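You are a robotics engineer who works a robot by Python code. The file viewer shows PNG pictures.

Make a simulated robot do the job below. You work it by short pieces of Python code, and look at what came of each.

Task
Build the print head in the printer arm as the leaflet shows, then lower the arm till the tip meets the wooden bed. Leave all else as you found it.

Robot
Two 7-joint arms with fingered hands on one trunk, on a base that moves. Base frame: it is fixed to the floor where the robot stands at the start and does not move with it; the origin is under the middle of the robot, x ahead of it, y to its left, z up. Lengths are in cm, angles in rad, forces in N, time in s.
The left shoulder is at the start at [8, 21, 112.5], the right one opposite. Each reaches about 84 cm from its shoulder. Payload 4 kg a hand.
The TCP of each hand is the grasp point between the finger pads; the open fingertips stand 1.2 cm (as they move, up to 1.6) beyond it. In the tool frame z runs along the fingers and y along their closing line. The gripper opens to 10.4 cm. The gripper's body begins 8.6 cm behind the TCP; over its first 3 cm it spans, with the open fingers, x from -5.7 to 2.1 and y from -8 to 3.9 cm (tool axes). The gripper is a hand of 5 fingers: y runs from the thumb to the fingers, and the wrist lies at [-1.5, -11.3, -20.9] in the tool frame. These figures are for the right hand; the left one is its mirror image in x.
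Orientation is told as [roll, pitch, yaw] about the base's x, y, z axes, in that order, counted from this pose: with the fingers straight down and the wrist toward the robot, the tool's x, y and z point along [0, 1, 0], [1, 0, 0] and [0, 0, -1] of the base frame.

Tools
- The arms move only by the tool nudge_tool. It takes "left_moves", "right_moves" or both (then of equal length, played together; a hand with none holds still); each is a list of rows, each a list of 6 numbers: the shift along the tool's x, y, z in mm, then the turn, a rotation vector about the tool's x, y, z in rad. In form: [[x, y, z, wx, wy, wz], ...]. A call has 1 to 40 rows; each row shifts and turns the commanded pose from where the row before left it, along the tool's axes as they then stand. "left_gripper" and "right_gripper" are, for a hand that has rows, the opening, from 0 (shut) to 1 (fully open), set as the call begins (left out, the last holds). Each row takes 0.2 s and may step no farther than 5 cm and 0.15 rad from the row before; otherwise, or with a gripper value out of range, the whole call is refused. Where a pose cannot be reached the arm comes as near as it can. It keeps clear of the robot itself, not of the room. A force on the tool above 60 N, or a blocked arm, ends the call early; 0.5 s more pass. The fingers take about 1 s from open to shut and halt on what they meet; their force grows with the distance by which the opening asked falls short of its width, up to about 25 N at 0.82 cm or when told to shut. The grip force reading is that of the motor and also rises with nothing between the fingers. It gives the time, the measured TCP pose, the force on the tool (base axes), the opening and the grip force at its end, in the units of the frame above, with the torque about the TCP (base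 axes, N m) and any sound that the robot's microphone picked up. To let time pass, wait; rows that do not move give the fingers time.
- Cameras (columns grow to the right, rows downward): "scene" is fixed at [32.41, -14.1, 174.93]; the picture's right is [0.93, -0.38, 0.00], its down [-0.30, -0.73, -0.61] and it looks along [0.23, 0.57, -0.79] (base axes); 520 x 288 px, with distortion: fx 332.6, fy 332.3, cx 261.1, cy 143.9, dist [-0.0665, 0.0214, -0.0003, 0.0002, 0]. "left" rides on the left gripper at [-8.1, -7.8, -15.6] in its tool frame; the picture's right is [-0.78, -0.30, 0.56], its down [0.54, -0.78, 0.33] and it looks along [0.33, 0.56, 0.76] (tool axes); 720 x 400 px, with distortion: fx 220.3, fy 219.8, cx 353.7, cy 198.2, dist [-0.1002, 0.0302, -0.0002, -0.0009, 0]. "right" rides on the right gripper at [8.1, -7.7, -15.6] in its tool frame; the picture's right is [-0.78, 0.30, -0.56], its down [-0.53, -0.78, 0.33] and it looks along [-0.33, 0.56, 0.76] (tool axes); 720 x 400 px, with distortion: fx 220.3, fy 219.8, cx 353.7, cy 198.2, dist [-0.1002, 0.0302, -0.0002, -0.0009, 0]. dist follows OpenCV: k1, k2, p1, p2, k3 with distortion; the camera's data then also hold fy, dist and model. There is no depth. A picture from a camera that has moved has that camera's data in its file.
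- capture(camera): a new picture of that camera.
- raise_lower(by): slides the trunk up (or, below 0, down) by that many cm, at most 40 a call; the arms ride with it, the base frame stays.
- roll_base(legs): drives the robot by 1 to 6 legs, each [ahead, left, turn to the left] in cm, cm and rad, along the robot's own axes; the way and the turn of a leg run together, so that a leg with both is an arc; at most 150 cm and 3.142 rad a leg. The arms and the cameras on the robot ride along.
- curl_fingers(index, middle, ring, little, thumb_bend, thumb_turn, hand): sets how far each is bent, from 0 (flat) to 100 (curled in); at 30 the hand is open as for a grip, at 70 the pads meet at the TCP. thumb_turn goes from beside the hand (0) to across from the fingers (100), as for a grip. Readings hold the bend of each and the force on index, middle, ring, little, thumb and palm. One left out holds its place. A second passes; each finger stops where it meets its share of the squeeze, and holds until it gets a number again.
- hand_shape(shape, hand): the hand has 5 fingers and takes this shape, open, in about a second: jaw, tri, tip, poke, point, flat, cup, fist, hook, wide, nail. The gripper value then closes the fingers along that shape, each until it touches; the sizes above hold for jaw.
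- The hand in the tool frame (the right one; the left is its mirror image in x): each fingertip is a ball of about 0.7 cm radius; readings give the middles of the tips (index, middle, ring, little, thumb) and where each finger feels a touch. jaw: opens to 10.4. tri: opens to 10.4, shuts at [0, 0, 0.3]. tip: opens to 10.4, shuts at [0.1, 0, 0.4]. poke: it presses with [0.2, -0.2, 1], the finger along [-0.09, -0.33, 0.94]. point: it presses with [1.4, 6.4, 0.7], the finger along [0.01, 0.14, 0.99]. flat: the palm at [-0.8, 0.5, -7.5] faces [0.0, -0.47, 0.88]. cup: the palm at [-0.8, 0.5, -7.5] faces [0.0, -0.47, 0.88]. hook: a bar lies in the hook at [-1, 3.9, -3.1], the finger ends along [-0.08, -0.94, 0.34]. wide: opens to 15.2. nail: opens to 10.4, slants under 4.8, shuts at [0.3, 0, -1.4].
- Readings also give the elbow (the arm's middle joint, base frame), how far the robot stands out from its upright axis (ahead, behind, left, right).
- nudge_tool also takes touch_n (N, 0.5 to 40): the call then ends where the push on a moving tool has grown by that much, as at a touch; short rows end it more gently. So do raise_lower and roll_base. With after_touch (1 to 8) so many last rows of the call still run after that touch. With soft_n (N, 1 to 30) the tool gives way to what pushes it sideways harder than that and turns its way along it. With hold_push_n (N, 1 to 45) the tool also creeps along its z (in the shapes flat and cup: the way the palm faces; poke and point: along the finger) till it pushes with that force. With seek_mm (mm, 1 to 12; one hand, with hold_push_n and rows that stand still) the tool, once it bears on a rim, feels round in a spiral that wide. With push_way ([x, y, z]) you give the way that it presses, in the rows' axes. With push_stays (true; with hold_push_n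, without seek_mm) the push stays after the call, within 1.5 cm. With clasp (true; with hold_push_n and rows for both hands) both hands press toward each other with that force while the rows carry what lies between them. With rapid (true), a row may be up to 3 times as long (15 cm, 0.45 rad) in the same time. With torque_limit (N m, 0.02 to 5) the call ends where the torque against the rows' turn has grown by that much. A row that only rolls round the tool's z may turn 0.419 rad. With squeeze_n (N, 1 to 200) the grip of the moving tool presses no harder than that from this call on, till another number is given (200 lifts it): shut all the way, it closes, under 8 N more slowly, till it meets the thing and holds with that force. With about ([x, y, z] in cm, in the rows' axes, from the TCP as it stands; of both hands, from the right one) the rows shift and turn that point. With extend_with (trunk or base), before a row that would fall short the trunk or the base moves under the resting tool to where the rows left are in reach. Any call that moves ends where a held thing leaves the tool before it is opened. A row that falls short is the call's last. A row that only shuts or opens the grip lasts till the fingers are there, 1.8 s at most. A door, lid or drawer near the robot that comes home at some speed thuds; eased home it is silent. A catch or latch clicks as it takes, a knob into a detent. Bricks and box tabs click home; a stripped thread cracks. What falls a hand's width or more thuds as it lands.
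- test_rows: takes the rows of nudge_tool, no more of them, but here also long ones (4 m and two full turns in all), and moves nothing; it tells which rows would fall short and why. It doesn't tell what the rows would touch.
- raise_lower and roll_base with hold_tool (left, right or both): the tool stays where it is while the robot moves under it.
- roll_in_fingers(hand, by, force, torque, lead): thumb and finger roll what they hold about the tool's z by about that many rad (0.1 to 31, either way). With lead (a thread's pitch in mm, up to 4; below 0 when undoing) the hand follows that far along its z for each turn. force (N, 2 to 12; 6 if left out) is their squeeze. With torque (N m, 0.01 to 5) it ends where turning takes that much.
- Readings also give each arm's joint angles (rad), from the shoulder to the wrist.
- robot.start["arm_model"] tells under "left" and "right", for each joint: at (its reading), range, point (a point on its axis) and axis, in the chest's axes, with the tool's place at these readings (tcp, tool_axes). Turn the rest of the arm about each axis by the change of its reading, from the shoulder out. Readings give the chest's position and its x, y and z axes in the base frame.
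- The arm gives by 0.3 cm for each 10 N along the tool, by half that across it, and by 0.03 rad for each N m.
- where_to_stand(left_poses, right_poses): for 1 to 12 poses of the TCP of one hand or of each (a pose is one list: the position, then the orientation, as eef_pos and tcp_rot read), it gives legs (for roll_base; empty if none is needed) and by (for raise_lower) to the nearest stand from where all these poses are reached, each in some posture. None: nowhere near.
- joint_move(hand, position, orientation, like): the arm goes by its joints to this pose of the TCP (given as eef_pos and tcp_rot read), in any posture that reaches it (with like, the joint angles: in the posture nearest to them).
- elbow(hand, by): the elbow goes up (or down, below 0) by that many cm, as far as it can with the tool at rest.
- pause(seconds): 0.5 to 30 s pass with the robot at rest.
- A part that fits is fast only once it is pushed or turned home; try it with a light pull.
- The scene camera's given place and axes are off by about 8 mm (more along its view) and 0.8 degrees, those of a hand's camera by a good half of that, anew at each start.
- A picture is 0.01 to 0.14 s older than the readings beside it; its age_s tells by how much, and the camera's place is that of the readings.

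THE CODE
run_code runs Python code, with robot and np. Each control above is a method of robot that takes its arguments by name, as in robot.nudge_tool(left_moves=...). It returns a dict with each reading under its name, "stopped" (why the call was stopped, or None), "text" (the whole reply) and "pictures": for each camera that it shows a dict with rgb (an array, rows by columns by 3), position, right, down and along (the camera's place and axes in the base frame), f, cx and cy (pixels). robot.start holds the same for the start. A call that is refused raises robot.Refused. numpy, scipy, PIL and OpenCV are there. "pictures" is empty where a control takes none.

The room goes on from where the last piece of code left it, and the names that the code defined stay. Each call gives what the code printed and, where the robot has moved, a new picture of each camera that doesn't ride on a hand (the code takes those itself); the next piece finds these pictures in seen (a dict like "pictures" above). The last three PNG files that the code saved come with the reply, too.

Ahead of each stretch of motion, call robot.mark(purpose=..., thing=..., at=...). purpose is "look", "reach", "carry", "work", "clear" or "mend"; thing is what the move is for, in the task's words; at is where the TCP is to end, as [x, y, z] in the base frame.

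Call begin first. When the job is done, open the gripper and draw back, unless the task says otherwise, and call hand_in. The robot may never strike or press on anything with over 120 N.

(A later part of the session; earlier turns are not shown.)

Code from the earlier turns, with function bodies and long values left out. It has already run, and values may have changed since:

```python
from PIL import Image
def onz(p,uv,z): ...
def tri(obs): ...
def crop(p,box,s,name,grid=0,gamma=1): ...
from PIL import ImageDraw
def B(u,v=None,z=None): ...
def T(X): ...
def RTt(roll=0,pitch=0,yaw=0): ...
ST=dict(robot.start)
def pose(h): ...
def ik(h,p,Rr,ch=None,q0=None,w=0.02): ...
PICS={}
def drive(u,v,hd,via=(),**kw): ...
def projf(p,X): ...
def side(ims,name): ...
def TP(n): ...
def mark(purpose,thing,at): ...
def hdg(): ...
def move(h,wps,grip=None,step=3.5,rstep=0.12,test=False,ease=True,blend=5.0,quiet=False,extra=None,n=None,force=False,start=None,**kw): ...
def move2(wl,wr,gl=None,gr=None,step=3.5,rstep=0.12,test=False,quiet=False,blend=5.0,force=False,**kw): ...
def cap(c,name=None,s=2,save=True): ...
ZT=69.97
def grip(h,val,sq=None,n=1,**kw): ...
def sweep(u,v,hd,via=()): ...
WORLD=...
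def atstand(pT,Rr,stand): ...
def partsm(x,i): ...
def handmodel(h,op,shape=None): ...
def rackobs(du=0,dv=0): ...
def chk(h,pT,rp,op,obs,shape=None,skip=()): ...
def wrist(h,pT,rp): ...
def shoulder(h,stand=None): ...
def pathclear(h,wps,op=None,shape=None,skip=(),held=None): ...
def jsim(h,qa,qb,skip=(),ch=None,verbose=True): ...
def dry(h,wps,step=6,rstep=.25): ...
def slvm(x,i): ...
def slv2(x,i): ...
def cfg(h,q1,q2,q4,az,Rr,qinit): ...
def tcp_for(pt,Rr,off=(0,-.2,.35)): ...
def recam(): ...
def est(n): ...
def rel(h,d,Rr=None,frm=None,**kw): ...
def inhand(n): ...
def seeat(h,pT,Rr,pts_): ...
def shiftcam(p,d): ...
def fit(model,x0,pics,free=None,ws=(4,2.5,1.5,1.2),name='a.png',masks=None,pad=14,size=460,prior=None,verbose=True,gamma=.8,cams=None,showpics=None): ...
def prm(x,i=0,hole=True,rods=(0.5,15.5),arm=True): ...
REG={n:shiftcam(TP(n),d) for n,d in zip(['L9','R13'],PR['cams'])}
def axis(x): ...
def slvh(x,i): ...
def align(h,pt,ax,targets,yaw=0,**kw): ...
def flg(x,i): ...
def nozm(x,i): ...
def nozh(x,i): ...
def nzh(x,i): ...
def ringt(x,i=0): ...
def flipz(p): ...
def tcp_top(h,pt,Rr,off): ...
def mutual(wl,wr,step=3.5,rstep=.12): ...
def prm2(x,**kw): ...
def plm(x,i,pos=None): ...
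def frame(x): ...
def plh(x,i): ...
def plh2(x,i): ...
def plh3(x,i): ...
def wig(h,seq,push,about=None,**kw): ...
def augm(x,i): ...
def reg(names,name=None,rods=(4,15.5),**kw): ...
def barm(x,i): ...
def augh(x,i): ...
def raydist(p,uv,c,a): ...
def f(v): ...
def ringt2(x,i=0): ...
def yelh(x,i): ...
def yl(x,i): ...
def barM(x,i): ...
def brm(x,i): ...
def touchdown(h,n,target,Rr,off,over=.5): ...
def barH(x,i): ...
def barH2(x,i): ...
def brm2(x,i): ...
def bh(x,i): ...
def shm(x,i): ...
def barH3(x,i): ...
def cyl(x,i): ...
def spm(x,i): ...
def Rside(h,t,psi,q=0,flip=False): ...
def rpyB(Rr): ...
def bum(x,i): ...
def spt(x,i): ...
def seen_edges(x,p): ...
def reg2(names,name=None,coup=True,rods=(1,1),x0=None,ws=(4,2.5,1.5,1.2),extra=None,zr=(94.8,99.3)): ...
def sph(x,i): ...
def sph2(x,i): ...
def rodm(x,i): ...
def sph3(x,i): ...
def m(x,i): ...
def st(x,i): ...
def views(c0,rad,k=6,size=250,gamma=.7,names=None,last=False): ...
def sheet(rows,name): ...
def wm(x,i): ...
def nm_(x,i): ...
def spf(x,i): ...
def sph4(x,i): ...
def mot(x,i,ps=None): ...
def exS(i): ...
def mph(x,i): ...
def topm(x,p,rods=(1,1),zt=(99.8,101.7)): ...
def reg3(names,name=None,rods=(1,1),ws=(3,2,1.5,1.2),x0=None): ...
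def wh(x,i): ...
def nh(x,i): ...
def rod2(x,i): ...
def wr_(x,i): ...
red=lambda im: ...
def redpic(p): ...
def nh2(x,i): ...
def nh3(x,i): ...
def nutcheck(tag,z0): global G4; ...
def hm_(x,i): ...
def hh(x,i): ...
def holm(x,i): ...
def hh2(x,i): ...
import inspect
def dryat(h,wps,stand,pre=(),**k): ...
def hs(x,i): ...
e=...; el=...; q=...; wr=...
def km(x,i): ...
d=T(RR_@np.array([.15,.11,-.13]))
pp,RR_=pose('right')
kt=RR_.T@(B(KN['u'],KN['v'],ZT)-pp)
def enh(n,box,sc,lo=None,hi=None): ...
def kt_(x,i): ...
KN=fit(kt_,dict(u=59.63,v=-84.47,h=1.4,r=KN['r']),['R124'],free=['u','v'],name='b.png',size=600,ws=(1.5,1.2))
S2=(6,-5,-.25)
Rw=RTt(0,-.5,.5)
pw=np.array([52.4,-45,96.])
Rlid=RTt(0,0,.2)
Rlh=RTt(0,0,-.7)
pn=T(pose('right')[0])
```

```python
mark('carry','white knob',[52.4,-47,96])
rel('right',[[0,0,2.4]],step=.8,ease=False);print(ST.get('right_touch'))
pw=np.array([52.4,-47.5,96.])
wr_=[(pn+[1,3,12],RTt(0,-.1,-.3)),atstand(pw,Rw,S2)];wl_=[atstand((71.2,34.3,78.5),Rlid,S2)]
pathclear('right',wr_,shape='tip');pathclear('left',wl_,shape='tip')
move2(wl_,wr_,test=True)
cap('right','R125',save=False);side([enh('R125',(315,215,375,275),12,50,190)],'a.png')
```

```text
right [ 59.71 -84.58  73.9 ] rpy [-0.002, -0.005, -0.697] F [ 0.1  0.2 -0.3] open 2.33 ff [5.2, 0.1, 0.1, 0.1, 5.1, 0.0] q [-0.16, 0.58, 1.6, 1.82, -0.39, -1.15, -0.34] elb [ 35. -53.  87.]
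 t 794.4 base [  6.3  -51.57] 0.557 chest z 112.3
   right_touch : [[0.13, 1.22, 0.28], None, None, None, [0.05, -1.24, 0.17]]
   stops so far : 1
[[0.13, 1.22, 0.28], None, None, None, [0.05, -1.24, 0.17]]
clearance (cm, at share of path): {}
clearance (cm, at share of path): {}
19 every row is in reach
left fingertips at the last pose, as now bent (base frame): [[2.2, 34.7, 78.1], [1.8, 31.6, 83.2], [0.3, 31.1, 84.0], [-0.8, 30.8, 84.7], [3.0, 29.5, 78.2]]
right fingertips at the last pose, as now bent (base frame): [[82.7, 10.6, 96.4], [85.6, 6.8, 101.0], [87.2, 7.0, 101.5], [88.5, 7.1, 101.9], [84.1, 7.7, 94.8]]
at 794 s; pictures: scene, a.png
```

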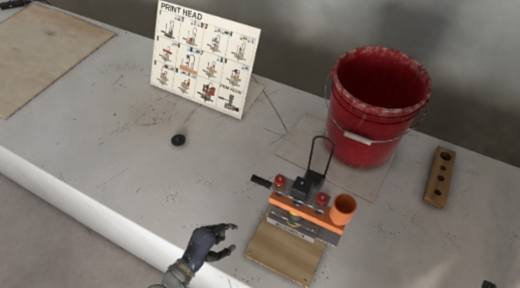

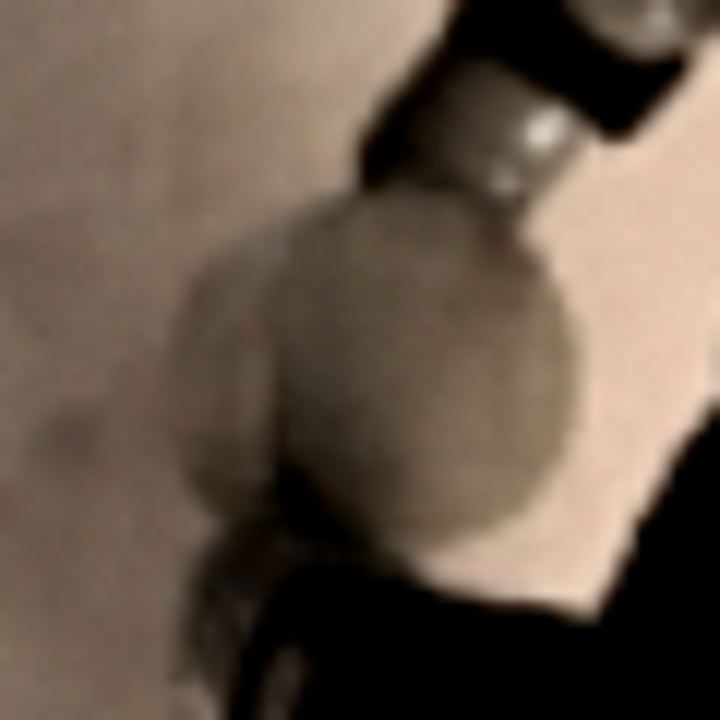

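```python
move2(wl_,wr_,gl=.34,step=4,rstep=.13)
print(ST.get('right_touch'))
sweep(*S2)
```

```text
left [22.83 22.64 78.38] rpy [0.001, 0.0, 1.007] F [-0.2  0.3 -0.2] open 3.69 ff [0.0, 0.1, 0.0, 0.0, 0.0, 0.0] q [1.11, 0.8, -0.72, 1.2, 0.49, -1.18, 0.03] elb [ -2. -10.  90.]
right [ 69.32 -47.52  95.93] rpy [0.001, -0.505, 1.306] F [-0.1  0.1 -0.4] open 2.32 ff [4.9, 0.1, 0.0, 0.0, 4.9, 0.0] q [0.04, 0.95, 0.9, 1.5, 0.5, -2.02, -1.21] elb [ 44. -52.  94.]
 t 799.0 base [  6.3  -51.57] 0.557 chest z 112.32
   right_touch : [[0.05, 1.27, 0.21], None, None, None, [-0.03, -1.39, 0.26]]
   stops so far : 1
[[0.05, 1.27, 0.21], None, None, None, [-0.03, -1.39, 0.26]]
base u range 1.4..6.3 {'table': 7.3, 'lid': 4.8, 'bar': 10.8, 'hop': 9.4}
at 799 s; pictures: scene
```

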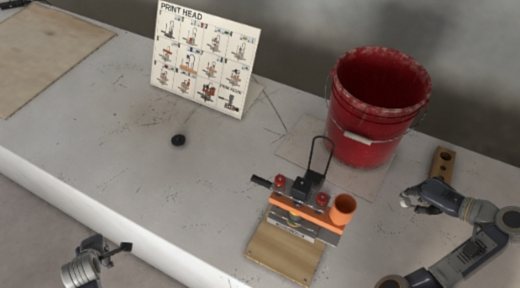

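```python
mark('reach','hopper lid',[71.4,34.3,72])
drive(*S2)
cap('left','L92',s=1.5);cap('right','R126',s=1.5)
```

```text
left [71.59 33.23 78.53] rpy [0.001, 0.003, 0.194] F [-0.3  0.5 -0.4] open 3.69 ff [0.0, 0.0, 0.0, 0.1, 0.1, 0.0] q [1.11, 0.8, -0.72, 1.2, 0.49, -1.18, 0.03] elb [32. 29. 90.]
right [ 52.47 -48.61  96.07] rpy [0.002, -0.502, 0.492] F [-0.3 -0.7  0.3] open 2.32 ff [5.1, 0.0, 0.0, 0.1, 4.9, 0.0] q [0.04, 0.95, 0.9, 1.5, 0.5, -2.02, -1.21] elb [ 32. -34.  94.]
 t 802.3 base [ 5.91 -6.32] -0.252 chest z 112.24
   right_touch : [[0.08, 1.18, 0.3], None, None, None, [0.01, -1.31, 0.2]]
   stops so far : 1
at 802 s; pictures: scene, L92.png, R126.png
```

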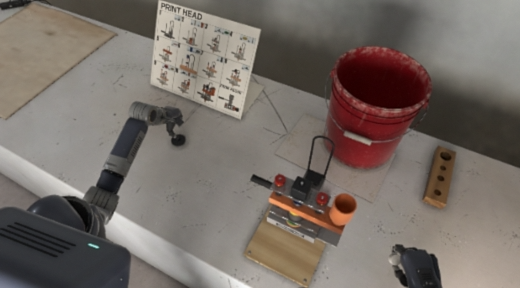

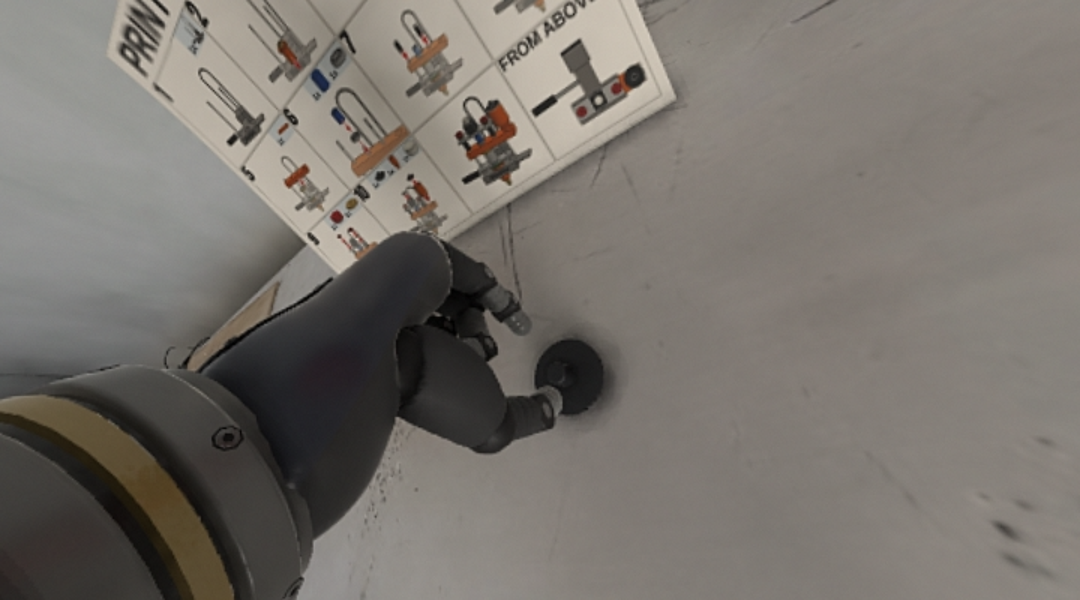

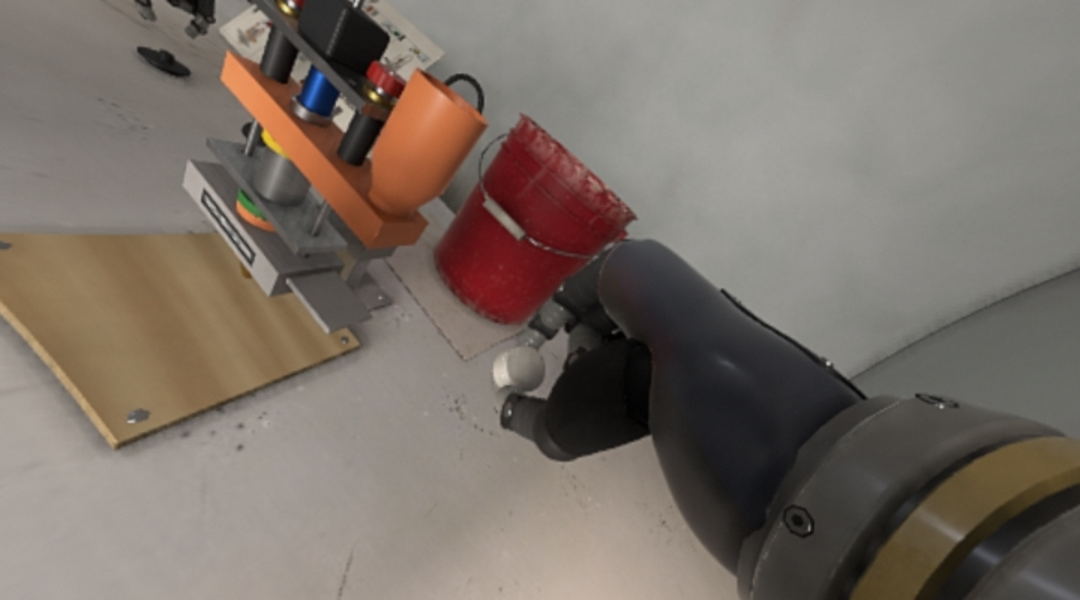

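```python
def lm(x,i):
    z=axis(x);c=np.array([x['u'],x['v'],x['z']]);c1=c+z*x['hk']
    return [('circ',c,x['r'],'full',z),('circ',c1,x['rk'],'full',z),('side',c,c1,x['rk'])]
L0_=dict(u=71.5,v=34.3,z=70.8,tx=0,ty=0,r=2.8,rk=.72,hk=1.3)
for nms in (['L92'],['L92','L43','R84']):
    LD=fit(lm,L0_,nms,free=['u','v','z','r','rk','hk'] if len(nms)>1 else ['u','v'],name='a.png',size=520,gamma=.45,masks='hand',ws=(4,3,2,1.5,1.2))
crop(PICS['R126'],(80,20,140,60),14,'b.png',gamma=.6)
```

```text
u 72.03±0.02, v 34.49±0.02 | med 0.11 px
u 71.79±0.01, v 34.32±0.03, z 71.40±0.05, r 2.88±0.02, rk 0.53±0.01, hk 0.94±0.05 | med 0.27 px
at 802 s; pictures: a.png, b.png
```

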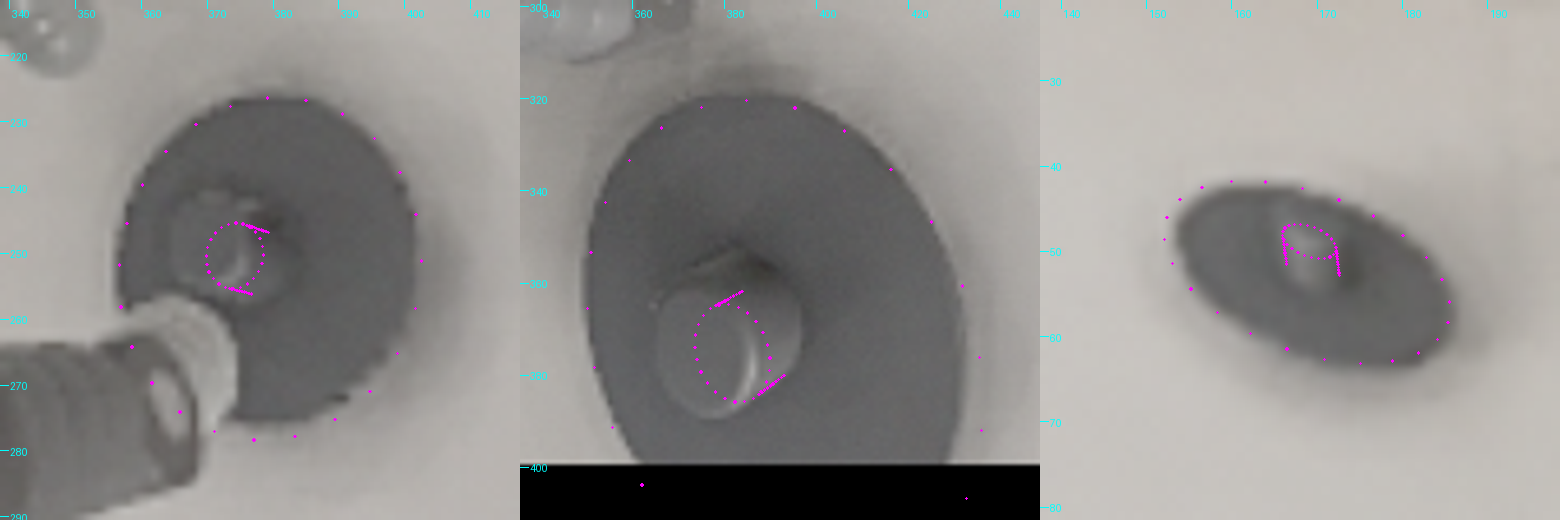

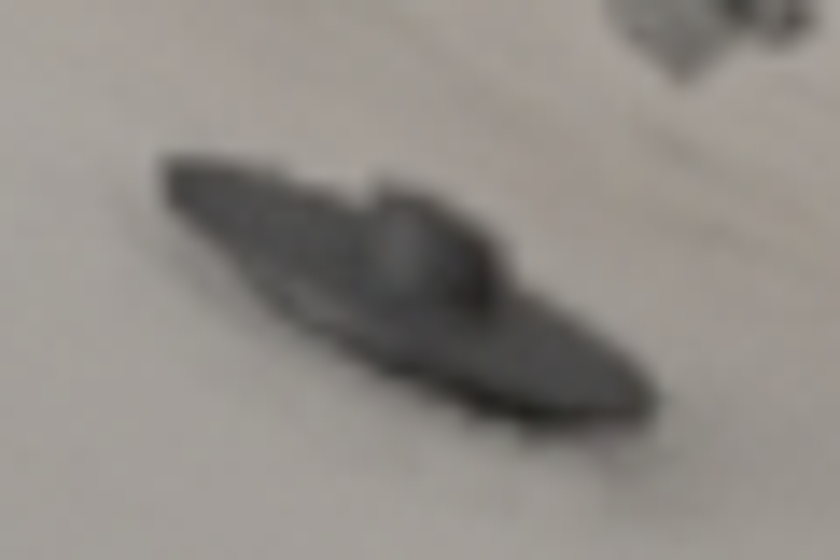

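```python
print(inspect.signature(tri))
def tri2(obs):
    A=np.zeros((3,3));b=np.zeros(3)
    for n,uv in obs:
        q=TP(n) if isinstance(n,str) else n;X=onz(q,uv,q['position'][2]-10);d=np.array(X)-q['position'];d/=np.linalg.norm(d);M=np.eye(3)-np.outer(d,d);A+=M;b+=M@q['position']
    return np.linalg.solve(A,b)
print(tri2([('L43',(377.5,375.5)),('L92',(369.5,249.5)),('R84',(167.5,46.5))]),tri2([('L92',(369.5,249.5)),('R126',(111.5,35))]))
LD=fit(lm,dict(u=71.85,v=34.35,z=71.1,tx=0,ty=0,r=2.8,rk=.72,hk=1.4),['L92','L43','R84','R126'],free=['u','v','z','r','rk','hk'],name='a.png',size=400,gamma=.45,masks='hand',ws=(3,2,1.5,1.2),cams=(.15,.003))
```

```text
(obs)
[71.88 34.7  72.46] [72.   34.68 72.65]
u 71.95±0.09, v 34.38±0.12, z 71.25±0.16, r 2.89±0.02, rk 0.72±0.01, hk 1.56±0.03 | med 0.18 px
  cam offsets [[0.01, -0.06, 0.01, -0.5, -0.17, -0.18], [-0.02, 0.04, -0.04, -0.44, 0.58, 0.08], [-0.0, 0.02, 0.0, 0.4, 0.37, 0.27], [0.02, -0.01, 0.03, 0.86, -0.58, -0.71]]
at 802 s; pictures: a.png
```

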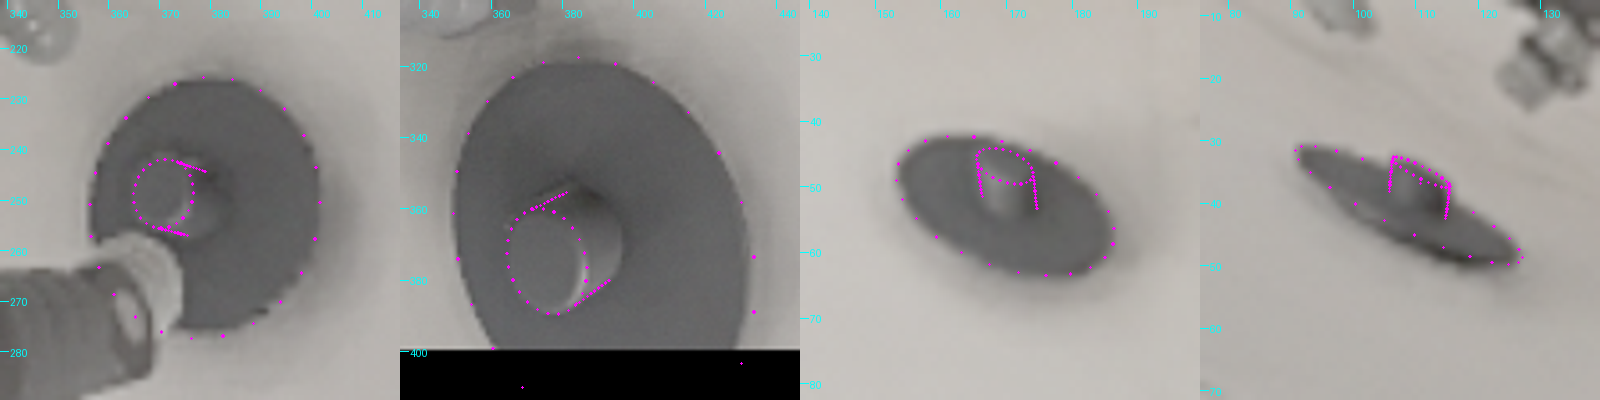

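```python
pL=tcp_for((71.95,34.42,72.25),Rlid,(-.03,-.12,.36));print(pL)
mark('reach','hopper lid',pL)
r=move('left',[(pL+[0,0,2],Rlid),(pL,Rlid)],grip=.3,step=1.2,touch_n=2.5,blend=1.5)
cap('left','L93',save=False);cap('right','R127',save=False)
LD2=fit(lm,{k:v for k,v in LD.items() if k!='cams'},['L93','R127'],free=['u','v','z'],name='a.png',size=600,gamma=.45,masks='hand',ws=(2.5,2,1.5,1.2))
pp,RR_=pose('left');print('knob in tool',(RR_.T@(B(LD2['u'],LD2['v'],LD2['z']+1)-pp)).round(2),ST['left_fingertips'])
```

```text
[72.06 34.47 72.61]
left [72.02 34.32 72.63] rpy [0.001, 0.001, 0.202] F [ 0.2  0.9 -0.1] open 3.2 ff [0.1, 0.0, 0.0, 0.0, 0.1, 0.0] q [1.09, 0.76, -0.72, 1.04, 0.49, -1.01, -0.03] elb [31. 28. 89.]
 t 805.2 base [ 5.92 -6.31] -0.252 chest z 112.24
   right_touch : [[0.07, 1.2, 0.31], None, None, None, [-0.02, -1.32, 0.29]]
   stops so far : 1
u 72.22±0.03, v 34.45±0.04, z 71.00±0.04 | med 0.32 px
knob in tool [0.09 0.22 0.63] [[-0.04, 2.2, 0.43], [0.85, -0.37, -4.71], [2.51, -0.71, -5.57], [3.7, -0.86, -6.25], [-0.02, -2.33, 0.33]]
at 805 s; pictures: scene, a.png
```

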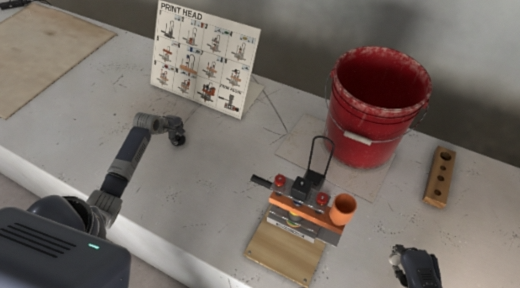

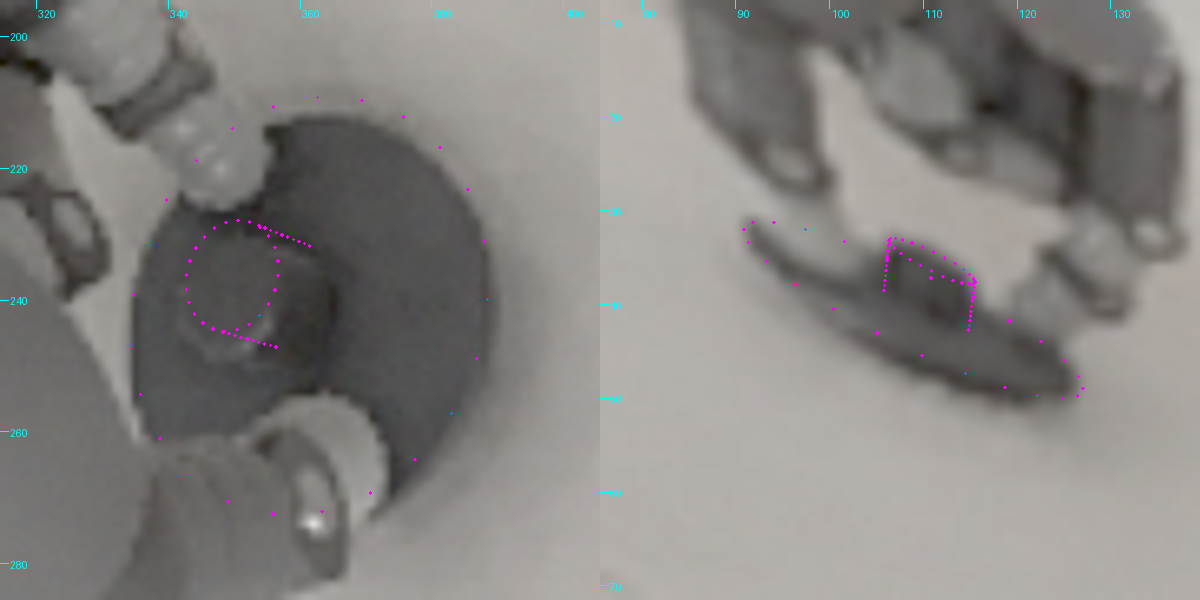

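```python
def lm2(x,i):
    z=axis(x);c=np.array([x['u'],x['v'],x['z']]);c1=c+z*x['hk']
    if i==0: return [('circ',c,x['r'],(.3,4.9),z),('circ',c1,x['rk'],'full',z),('side',c,c1,x['rk'])]
    return [('circ',c,x['r'],(.5,2.3),z),('circ',c,x['r'],(3.4,4.0),z),('circ',c1,x['rk'],'full',z),('side',c,c1,x['rk'])]
LD2=fit(lm2,dict(u=71.95,v=34.42,z=71.2,tx=0,ty=0,r=2.85,rk=.72,hk=1.5),['L92','L93'],free=['u','v','z','r','hk'],name='a.png',size=600,gamma=.45,masks='hand',ws=(2.5,2,1.5,1.2))
print('knob in tool',(RR_.T@(B(LD2['u'],LD2['v'],LD2['z']+1)-pp)).round(2))
```

```text
u 72.51±0.26, v 35.42±0.39, z 69.17±0.74, r 3.13±0.16, hk 1.50±2.40 | med 0.09 px
knob in tool [0.98 0.71 2.46]
at 805 s; pictures: a.png
```

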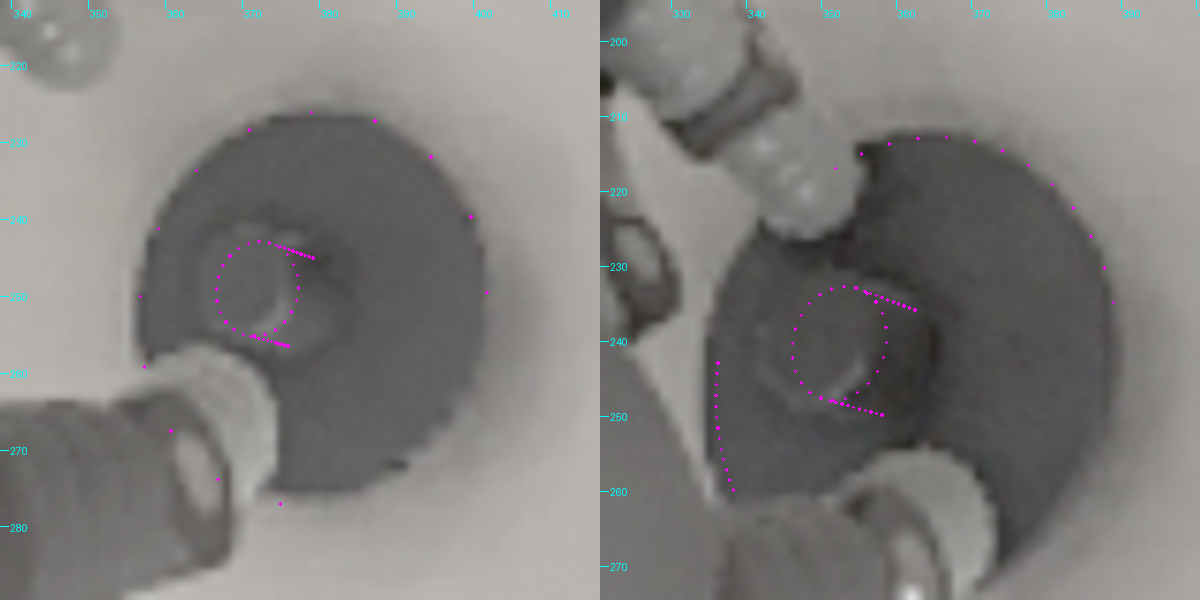

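```python
a_=crop(PICS['R127'],(85,10,140,60),14,'/tmp/x.jpg',gamma=.5);d_=ImageDraw.Draw(a_);P_=TP('R127')
for t in np.array(ST['left_fingertips'])[[0,4]]:
    X=T(pp+RR_@t);uv=projf(P_,X[None])[0];rad=np.linalg.norm(projf(P_,(X+[0,0,.75])[None])[0]-uv);x_,y_=(uv-[85,10]+.5)*14;d_.ellipse([x_-rad*14,y_-rad*14,x_+rad*14,y_+rad*14],outline=(0,255,0))
for z in (72.5,72.7):
    uv=projf(P_,np.array([[72.0,34.4,z]]))[0];x_,y_=(uv-[85,10]+.5)*14;d_.ellipse([x_-3,y_-3,x_+3,y_+3],fill=(255,0,0))
side([a_,enh('L93',(330,205,395,270),11,8,45)],'a.png')
for z in (70.9,71.1,71.3):
    LD2=fit(lambda x,i:[('circ',np.array([x['u'],x['v'],x['z']]),x['r'],(-.6,2.1)),('circ',np.array([x['u'],x['v'],x['z']]),x['r'],(3.0,3.9))],dict(u=71.95,v=34.42,z=z,r=2.85),['L93'],free=['u','v','r'],name=None,ws=(3,2,1.5,1.2))
    print(z,(RR_.T@(B(LD2['u'],LD2['v'],z+1)-pp)).round(2))
```

```text
u 71.93±0.02, v 34.55±0.01, r 2.95±0.01 | med 0.21 px
70.9 [ 0.24 -0.04  0.73]
u 71.95±0.02, v 34.48±0.02, r 2.86±0.01 | med 0.18 px
71.1 [ 0.18 -0.04  0.53]
u 71.88±0.02, v 34.37±0.02, r 2.83±0.01 | med 0.18 px
71.3 [ 0.08 -0.13  0.33]
at 805 s; pictures: a.png
```

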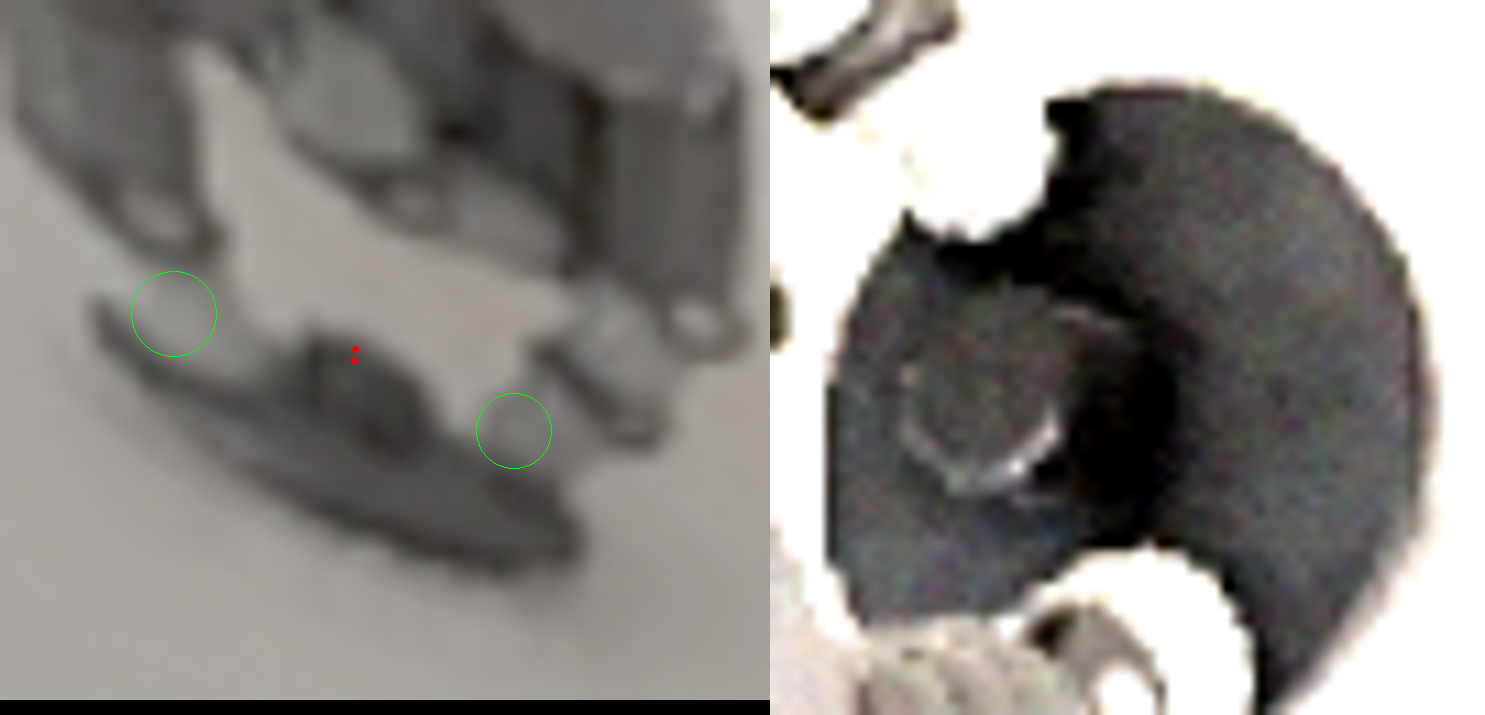

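```python
rel('left',[T(RR_@np.array([.17,0,.1]))],n=1)
grip('left',0.0,sq=6.5,n=5);print(ST.get('left_touch'))
cap('left','L94',save=False);cap('right','R128',save=False)
side([crop(PICS['L94'],(320,195,410,285),7,'/tmp/x.jpg',gamma=.45),crop(PICS['R128'],(85,10,140,60),13,'/tmp/x.jpg',gamma=.5)],'a.png')
```

```text
left [71.94 34.59 72.45] rpy [0.001, 0.001, 0.202] F [-0.1 -0.3  0. ] open 3.2 ff [0.1, 0.0, 0.1, 0.0, 0.0, 0.0] q [1.09, 0.76, -0.71, 1.04, 0.49, -1.0, -0.04] elb [31. 28. 90.]
 t 805.7 base [ 5.92 -6.31] -0.252 chest z 112.24
   right_touch : [[0.08, 1.15, 0.31], None, None, None, [0.04, -1.3, 0.24]]
   stops so far : 1
left [71.94 34.59 72.45] rpy [0.001, 0.001, 0.202] F [ 0.  -0.4  0.1] open 1.12 ff [5.7, 0.0, 0.1, 0.1, 5.8, 0.0] q [1.09, 0.76, -0.71, 1.04, 0.49, -1.0, -0.04] elb [31. 28. 90.]
 t 808.0 base [ 5.92 -6.31] -0.252 chest z 112.24
   left_mean force : [-0.07, -0.12, 0.27]
   left_touch : [[-0.07, 0.64, 0.36], None, None, None, [-0.05, -1.03, 0.3]]
   right_mean force : [0.15, -0.19, -0.31]
   right_touch : [[0.1, 1.23, 0.4], None, None, None, [0.04, -1.29, 0.16]]
   stops so far : 1
   tips [[-0.2, 1.08, 0.41], [0.91, -0.39, -5.77], [2.54, -0.61, -6.39], [3.61, -0.62, -6.93], [0.0, -1.67, 0.25]]
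[[-0.07, 0.64, 0.36], None, None, None, [-0.05, -1.03, 0.3]]
at 808 s; pictures: scene, a.png
```

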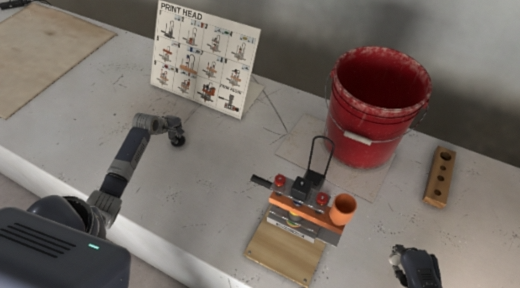

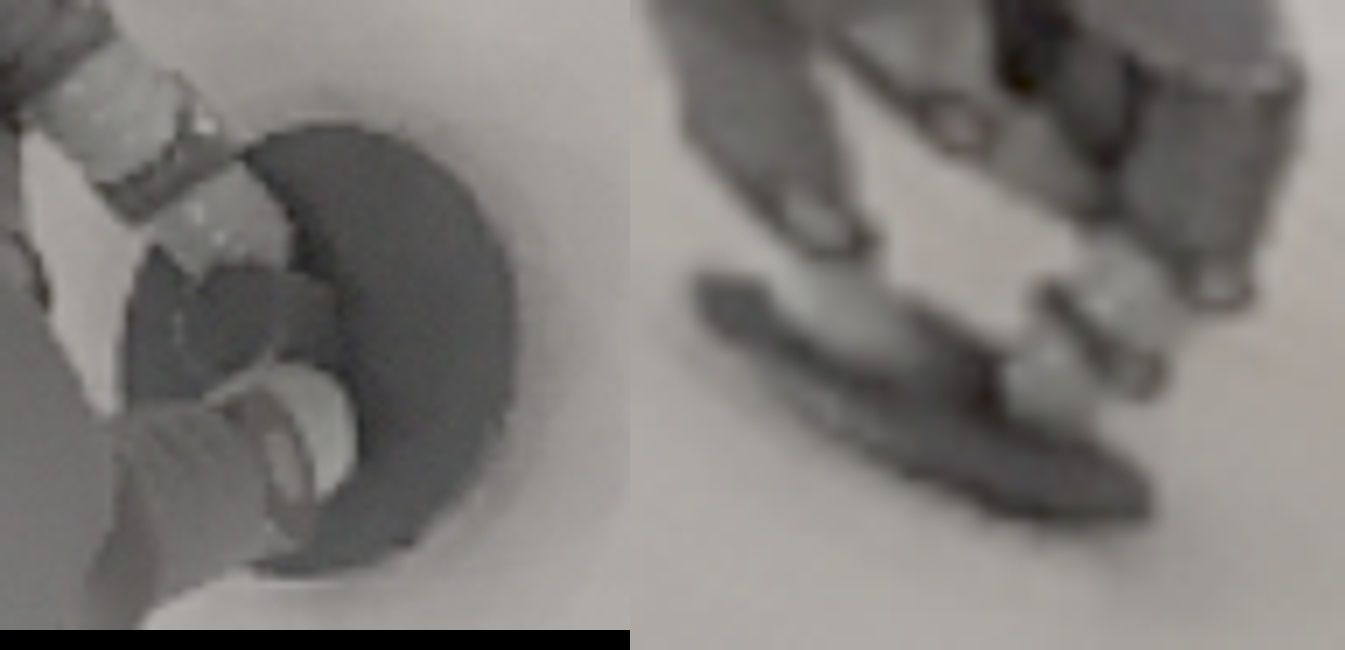

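```python
WORLD.pop('lid',None)
mark('carry','hopper lid',[57,-32.9,104.9])
rel('left',[[0,0,2.4]],step=.8,ease=False);print(ST.get('left_touch'))
cap('left','L95',save=False);cap('right','R129',save=False)
Rlh=RTt(0,0,-.6);ph=tcp_for((57.0,-32.86,105.0),Rlh,(-.05,-.25,2.48));print(ph)
w=[((68,24,92),RTt(0,0,.1)),((59,-5,110),RTt(0,0,-.3)),(ph+[0,2.5,3],Rlh),(ph,Rlh)]
held=np.array([[2.4*np.cos(t),2.4*np.sin(t),1.9,.6] for t in np.linspace(0,6.28,16)])
pathclear('left',w,held=held);print(dry('left',w))
q,e,el,wr=ik('left',B(*ph),Rlh);print(q.round(2),e,el.round(0),wr.round(0))
side([crop(PICS['L95'],(320,195,410,285),7,'/tmp/x.jpg',gamma=.45),crop(PICS['R129'],(85,0,140,50),13,'/tmp/x.jpg',gamma=.5)],'a.png')
```

```text
left [71.93 34.5  75.01] rpy [0.001, 0.001, 0.202] F [ 0.2 -0.1  0.2] open 1.12 ff [5.8, 0.1, 0.0, 0.0, 5.8, 0.0] q [1.1, 0.78, -0.7, 1.09, 0.49, -1.07, -0.03] elb [32. 28. 90.]
 t 809.3 base [ 5.92 -6.31] -0.252 chest z 112.24
   left_touch : [[-0.12, 0.58, 0.36], None, None, None, [-0.14, -0.94, 0.28]]
   right_touch : [[0.02, 1.29, 0.31], None, None, None, [0.06, -1.33, 0.2]]
   stops so far : 1
[[-0.12, 0.58, 0.36], None, None, None, [-0.14, -0.94, 0.28]]
[ 57.23 -32.96 107.48]
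Traceback (most recent call last):
  File "code262", line 8, in <module>
    pathclear('left',w,held=held);print(dry('left',w))
    ~~~~~~~~~^^^^^^^^^^^^^^^^^^^^
  File "code37", line 6, in pathclear
    if held is not None: hm=np.r_[hm,held]
                            ~~~~~^^^^^^^^^
ValueError: all the input array dimensions except for the concatenation axis must match exactly, but along dimension 1, the array at index 0 has size 5 and the array at index 1 has size 4
at 809 s; pictures: scene
```

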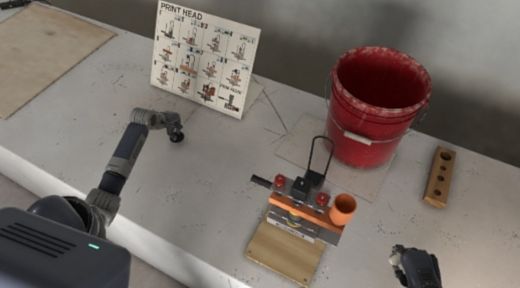

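```python
held=np.c_[held,np.zeros(len(held))]
pathclear('left',w,held=held);print(dry('left',w))
q,e,el,wr=ik('left',B(*ph),Rlh);print(q.round(2),e,el.round(0),wr.round(0))
side([crop(PICS['L95'],(320,195,410,285),7,'/tmp/x.jpg',gamma=.45),crop(PICS['R129'],(85,0,140,50),13,'/tmp/x.jpg',gamma=.5)],'a.png')
```

```text
clearance (cm, at share of path): {'hop': (1.4, 1.0)}
(15, 'every row is in reach')
[-0.29  1.53 -0.76  1.03  0.6  -1.7   0.6 ] 3.9620193408148705e-05 [ 46.  -2. 110.] [ 49. -25. 128.]
at 809 s; pictures: scene, a.png
```

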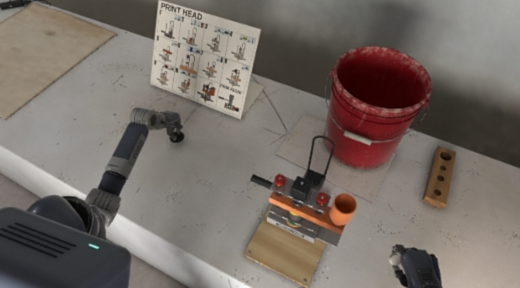

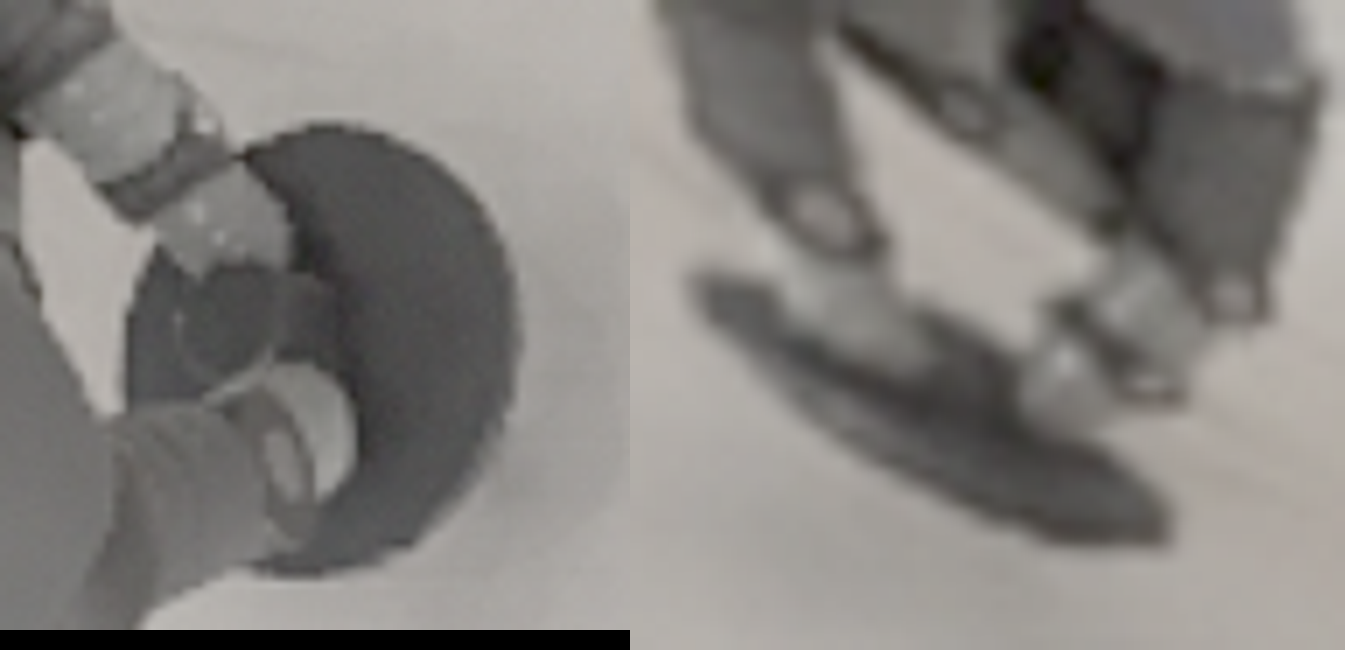

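```python
move('left',w,step=3.5,rstep=.12)
cap('left','L96',s=1.5);cap('right','R130',s=1.5)
```

```text
left [ 57.21 -32.99 107.3 ] rpy [0.006, 0.002, -0.598] F [-0.2 -0.5  0.8] open 1.21 ff [5.7, 0.0, 0.1, 0.1, 5.7, 0.0] q [-0.15, 1.74, -1.21, 1.04, 1.06, -1.52, 0.78] elb [ 47.   3. 117.]
 t 815.6 base [ 5.92 -6.31] -0.252 chest z 112.13
   left_touch : [[-0.08, 0.64, 0.38], None, None, None, [-0.11, -0.94, 0.28]]
   right_touch : [[-0.03, 1.31, 0.16], None, None, None, [-0.01, -1.28, 0.13]]
   stops so far : 1
at 816 s; pictures: scene, L96.png, R130.png
```

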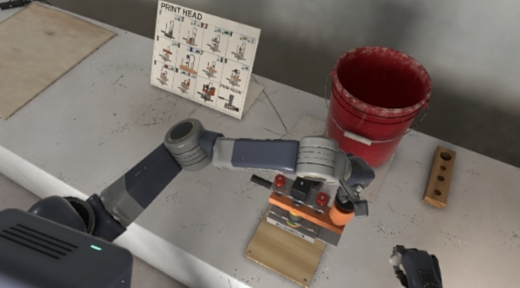

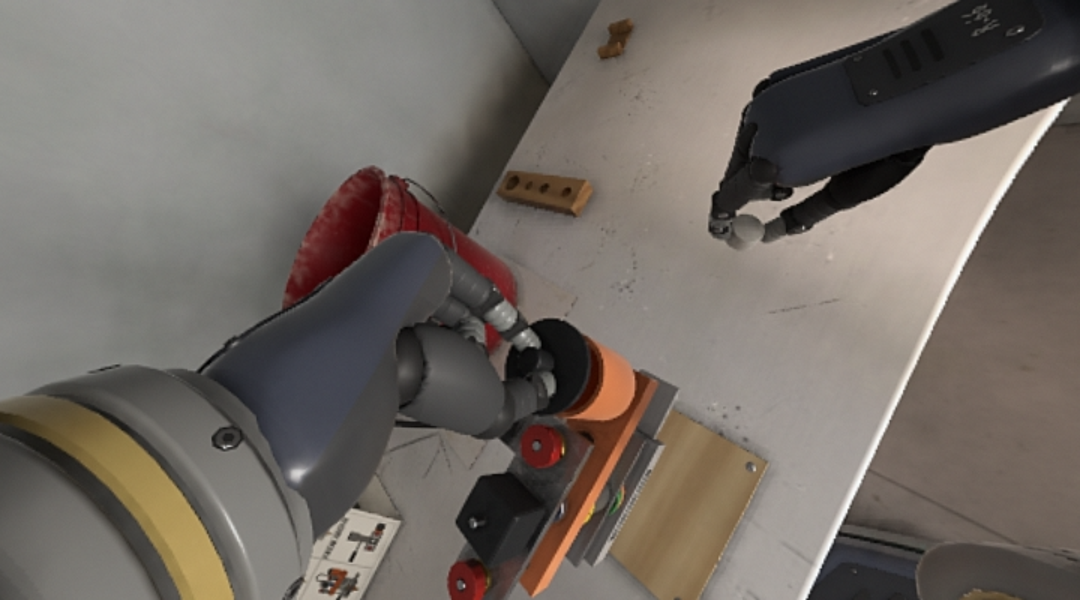

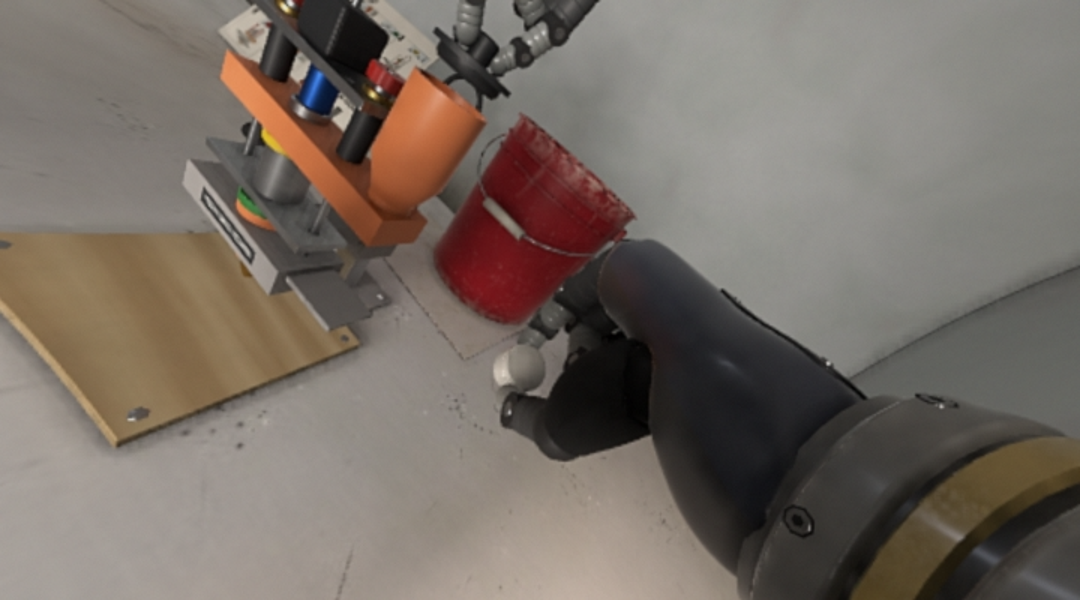

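```python
side([crop(PICS['L96'],(325,200,435,300),7,'/tmp/x.jpg',gamma=.6),crop(PICS['R130'],(255,0,355,100),7,'/tmp/x.jpg',gamma=.6)],'a.png')
```

```text
at 816 s; pictures: a.png
```

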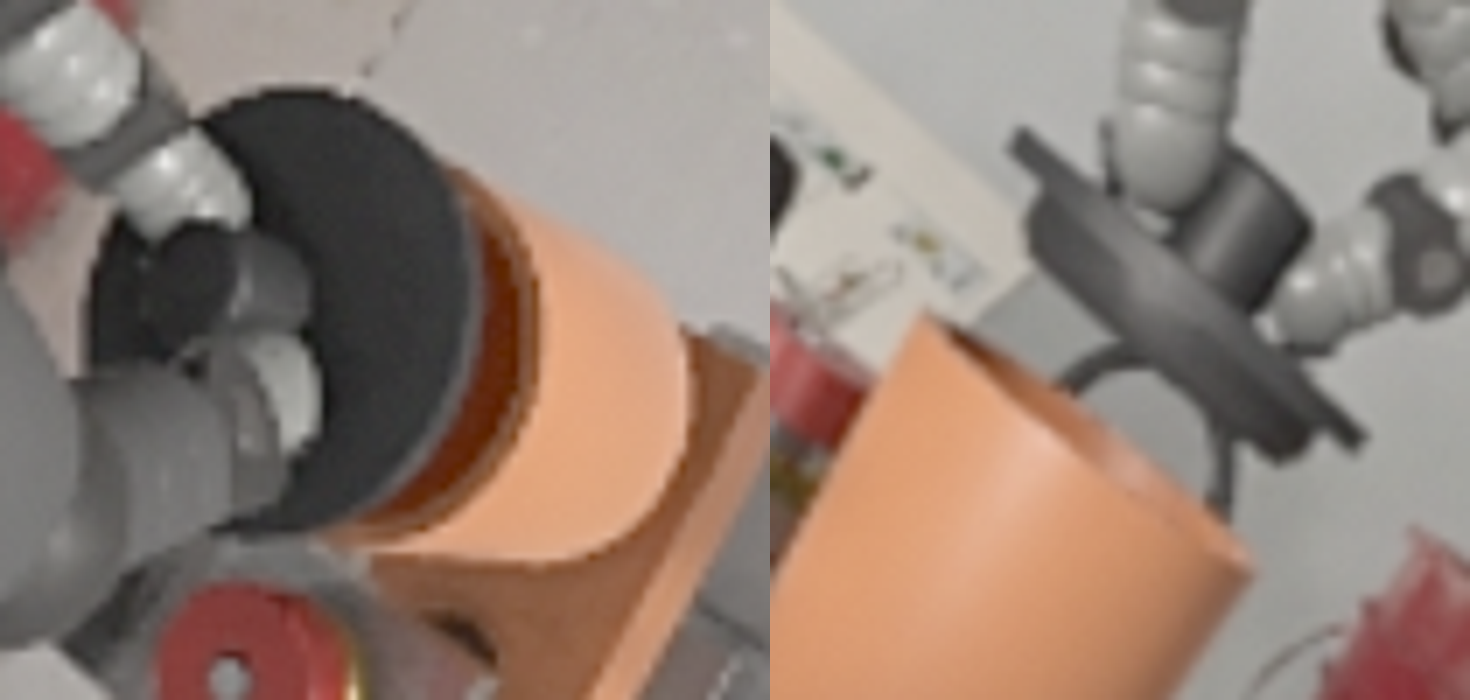

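```python
def hopm(x,i):
    c=np.array([x['hu'],x['hv'],x['hz']]);z=np.array([0,0,1.]);r=2.76
    if i==0: return [('circ',c,r,(-.9,.9),z),('circ',c,2.47,(-.7,.7),z),('side',c-z*6,c-z*2.5,r),('circ',c-z*6.6,r,(-.8,.8),z)]
    return [('side',c-z*5.5,c-z*.1,r),('circ',c,r,'far',z),('circ',c,r,'near',z)]
def lidm(x,i):
    z=axis(x);c=np.array([x['u'],x['v'],x['z']]);c1=c+z*x['hp'];c2=c1+z*x['t'];c3=c2+z*x['hk']
    if i==0: return [('circ',c2,x['r'],(1.0,2.0),z),('circ',c2,x['r'],(3.1,3.8),z),('circ',c1,x['r'],(-1.1,1.0),z),('circ',c2,x['rk'],(0,1.2),z)]
    return [('circ',c+z*.0,x['rp']-.1,'near',z),('side',c+z*.2,c1,x['rp']),('side',c1,c2,x['r']),('circ',c2,x['r'],(-1.5,-.8),z),('circ',c2,x['r'],(.9,1.5),z),('circ',c3,x['rk'],'far',z)]
H_=fit(hopm,dict(hu=57,hv=-32.86,hz=103.4),['L96','R130'],name='a.png',size=700,ws=(4,3,2,1.5,1.2),cams=(.1,.003),prior=dict(hu=.01,hv=.01,hz=.01))
for n,d in zip(['L96','R130'],H_['cams']): REG[n]=shiftcam(TP(n),d)
LH=fit(lidm,dict(u=57,v=-32.86,z=104.9,tx=0,ty=0,hp=.85,t=.35,hk=1.45,r=2.87,rp=2.35,rk=.72),[REG['L96'],REG['R130']],name='b.png',size=700,ws=(4,3,2,1.5,1.2),gamma=.6,prior=dict(hp=.2,t=.1,hk=.2,r=.1,rp=.1,rk=.03))
```

```text
hu 57.00±0.01, hv -32.86±0.01, hz 103.40±0.01 | med 0.23 px
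  cam offsets [[0.13, -0.0, 0.02, -0.03, -0.82, -0.29], [0.07, -0.08, -0.05, -0.71, -0.45, -2.31]]
u 57.03±0.01, v -32.94±0.01, z 104.81±0.02, tx -0.007±0.007, ty -0.035±0.006, hp 0.67±0.05, t 0.45±0.05, hk 1.57±0.02, r 2.84±0.01, rp 2.28±0.01, rk 0.71±0.02 | med 0.12 px
at 816 s; pictures: a.png, b.png
```

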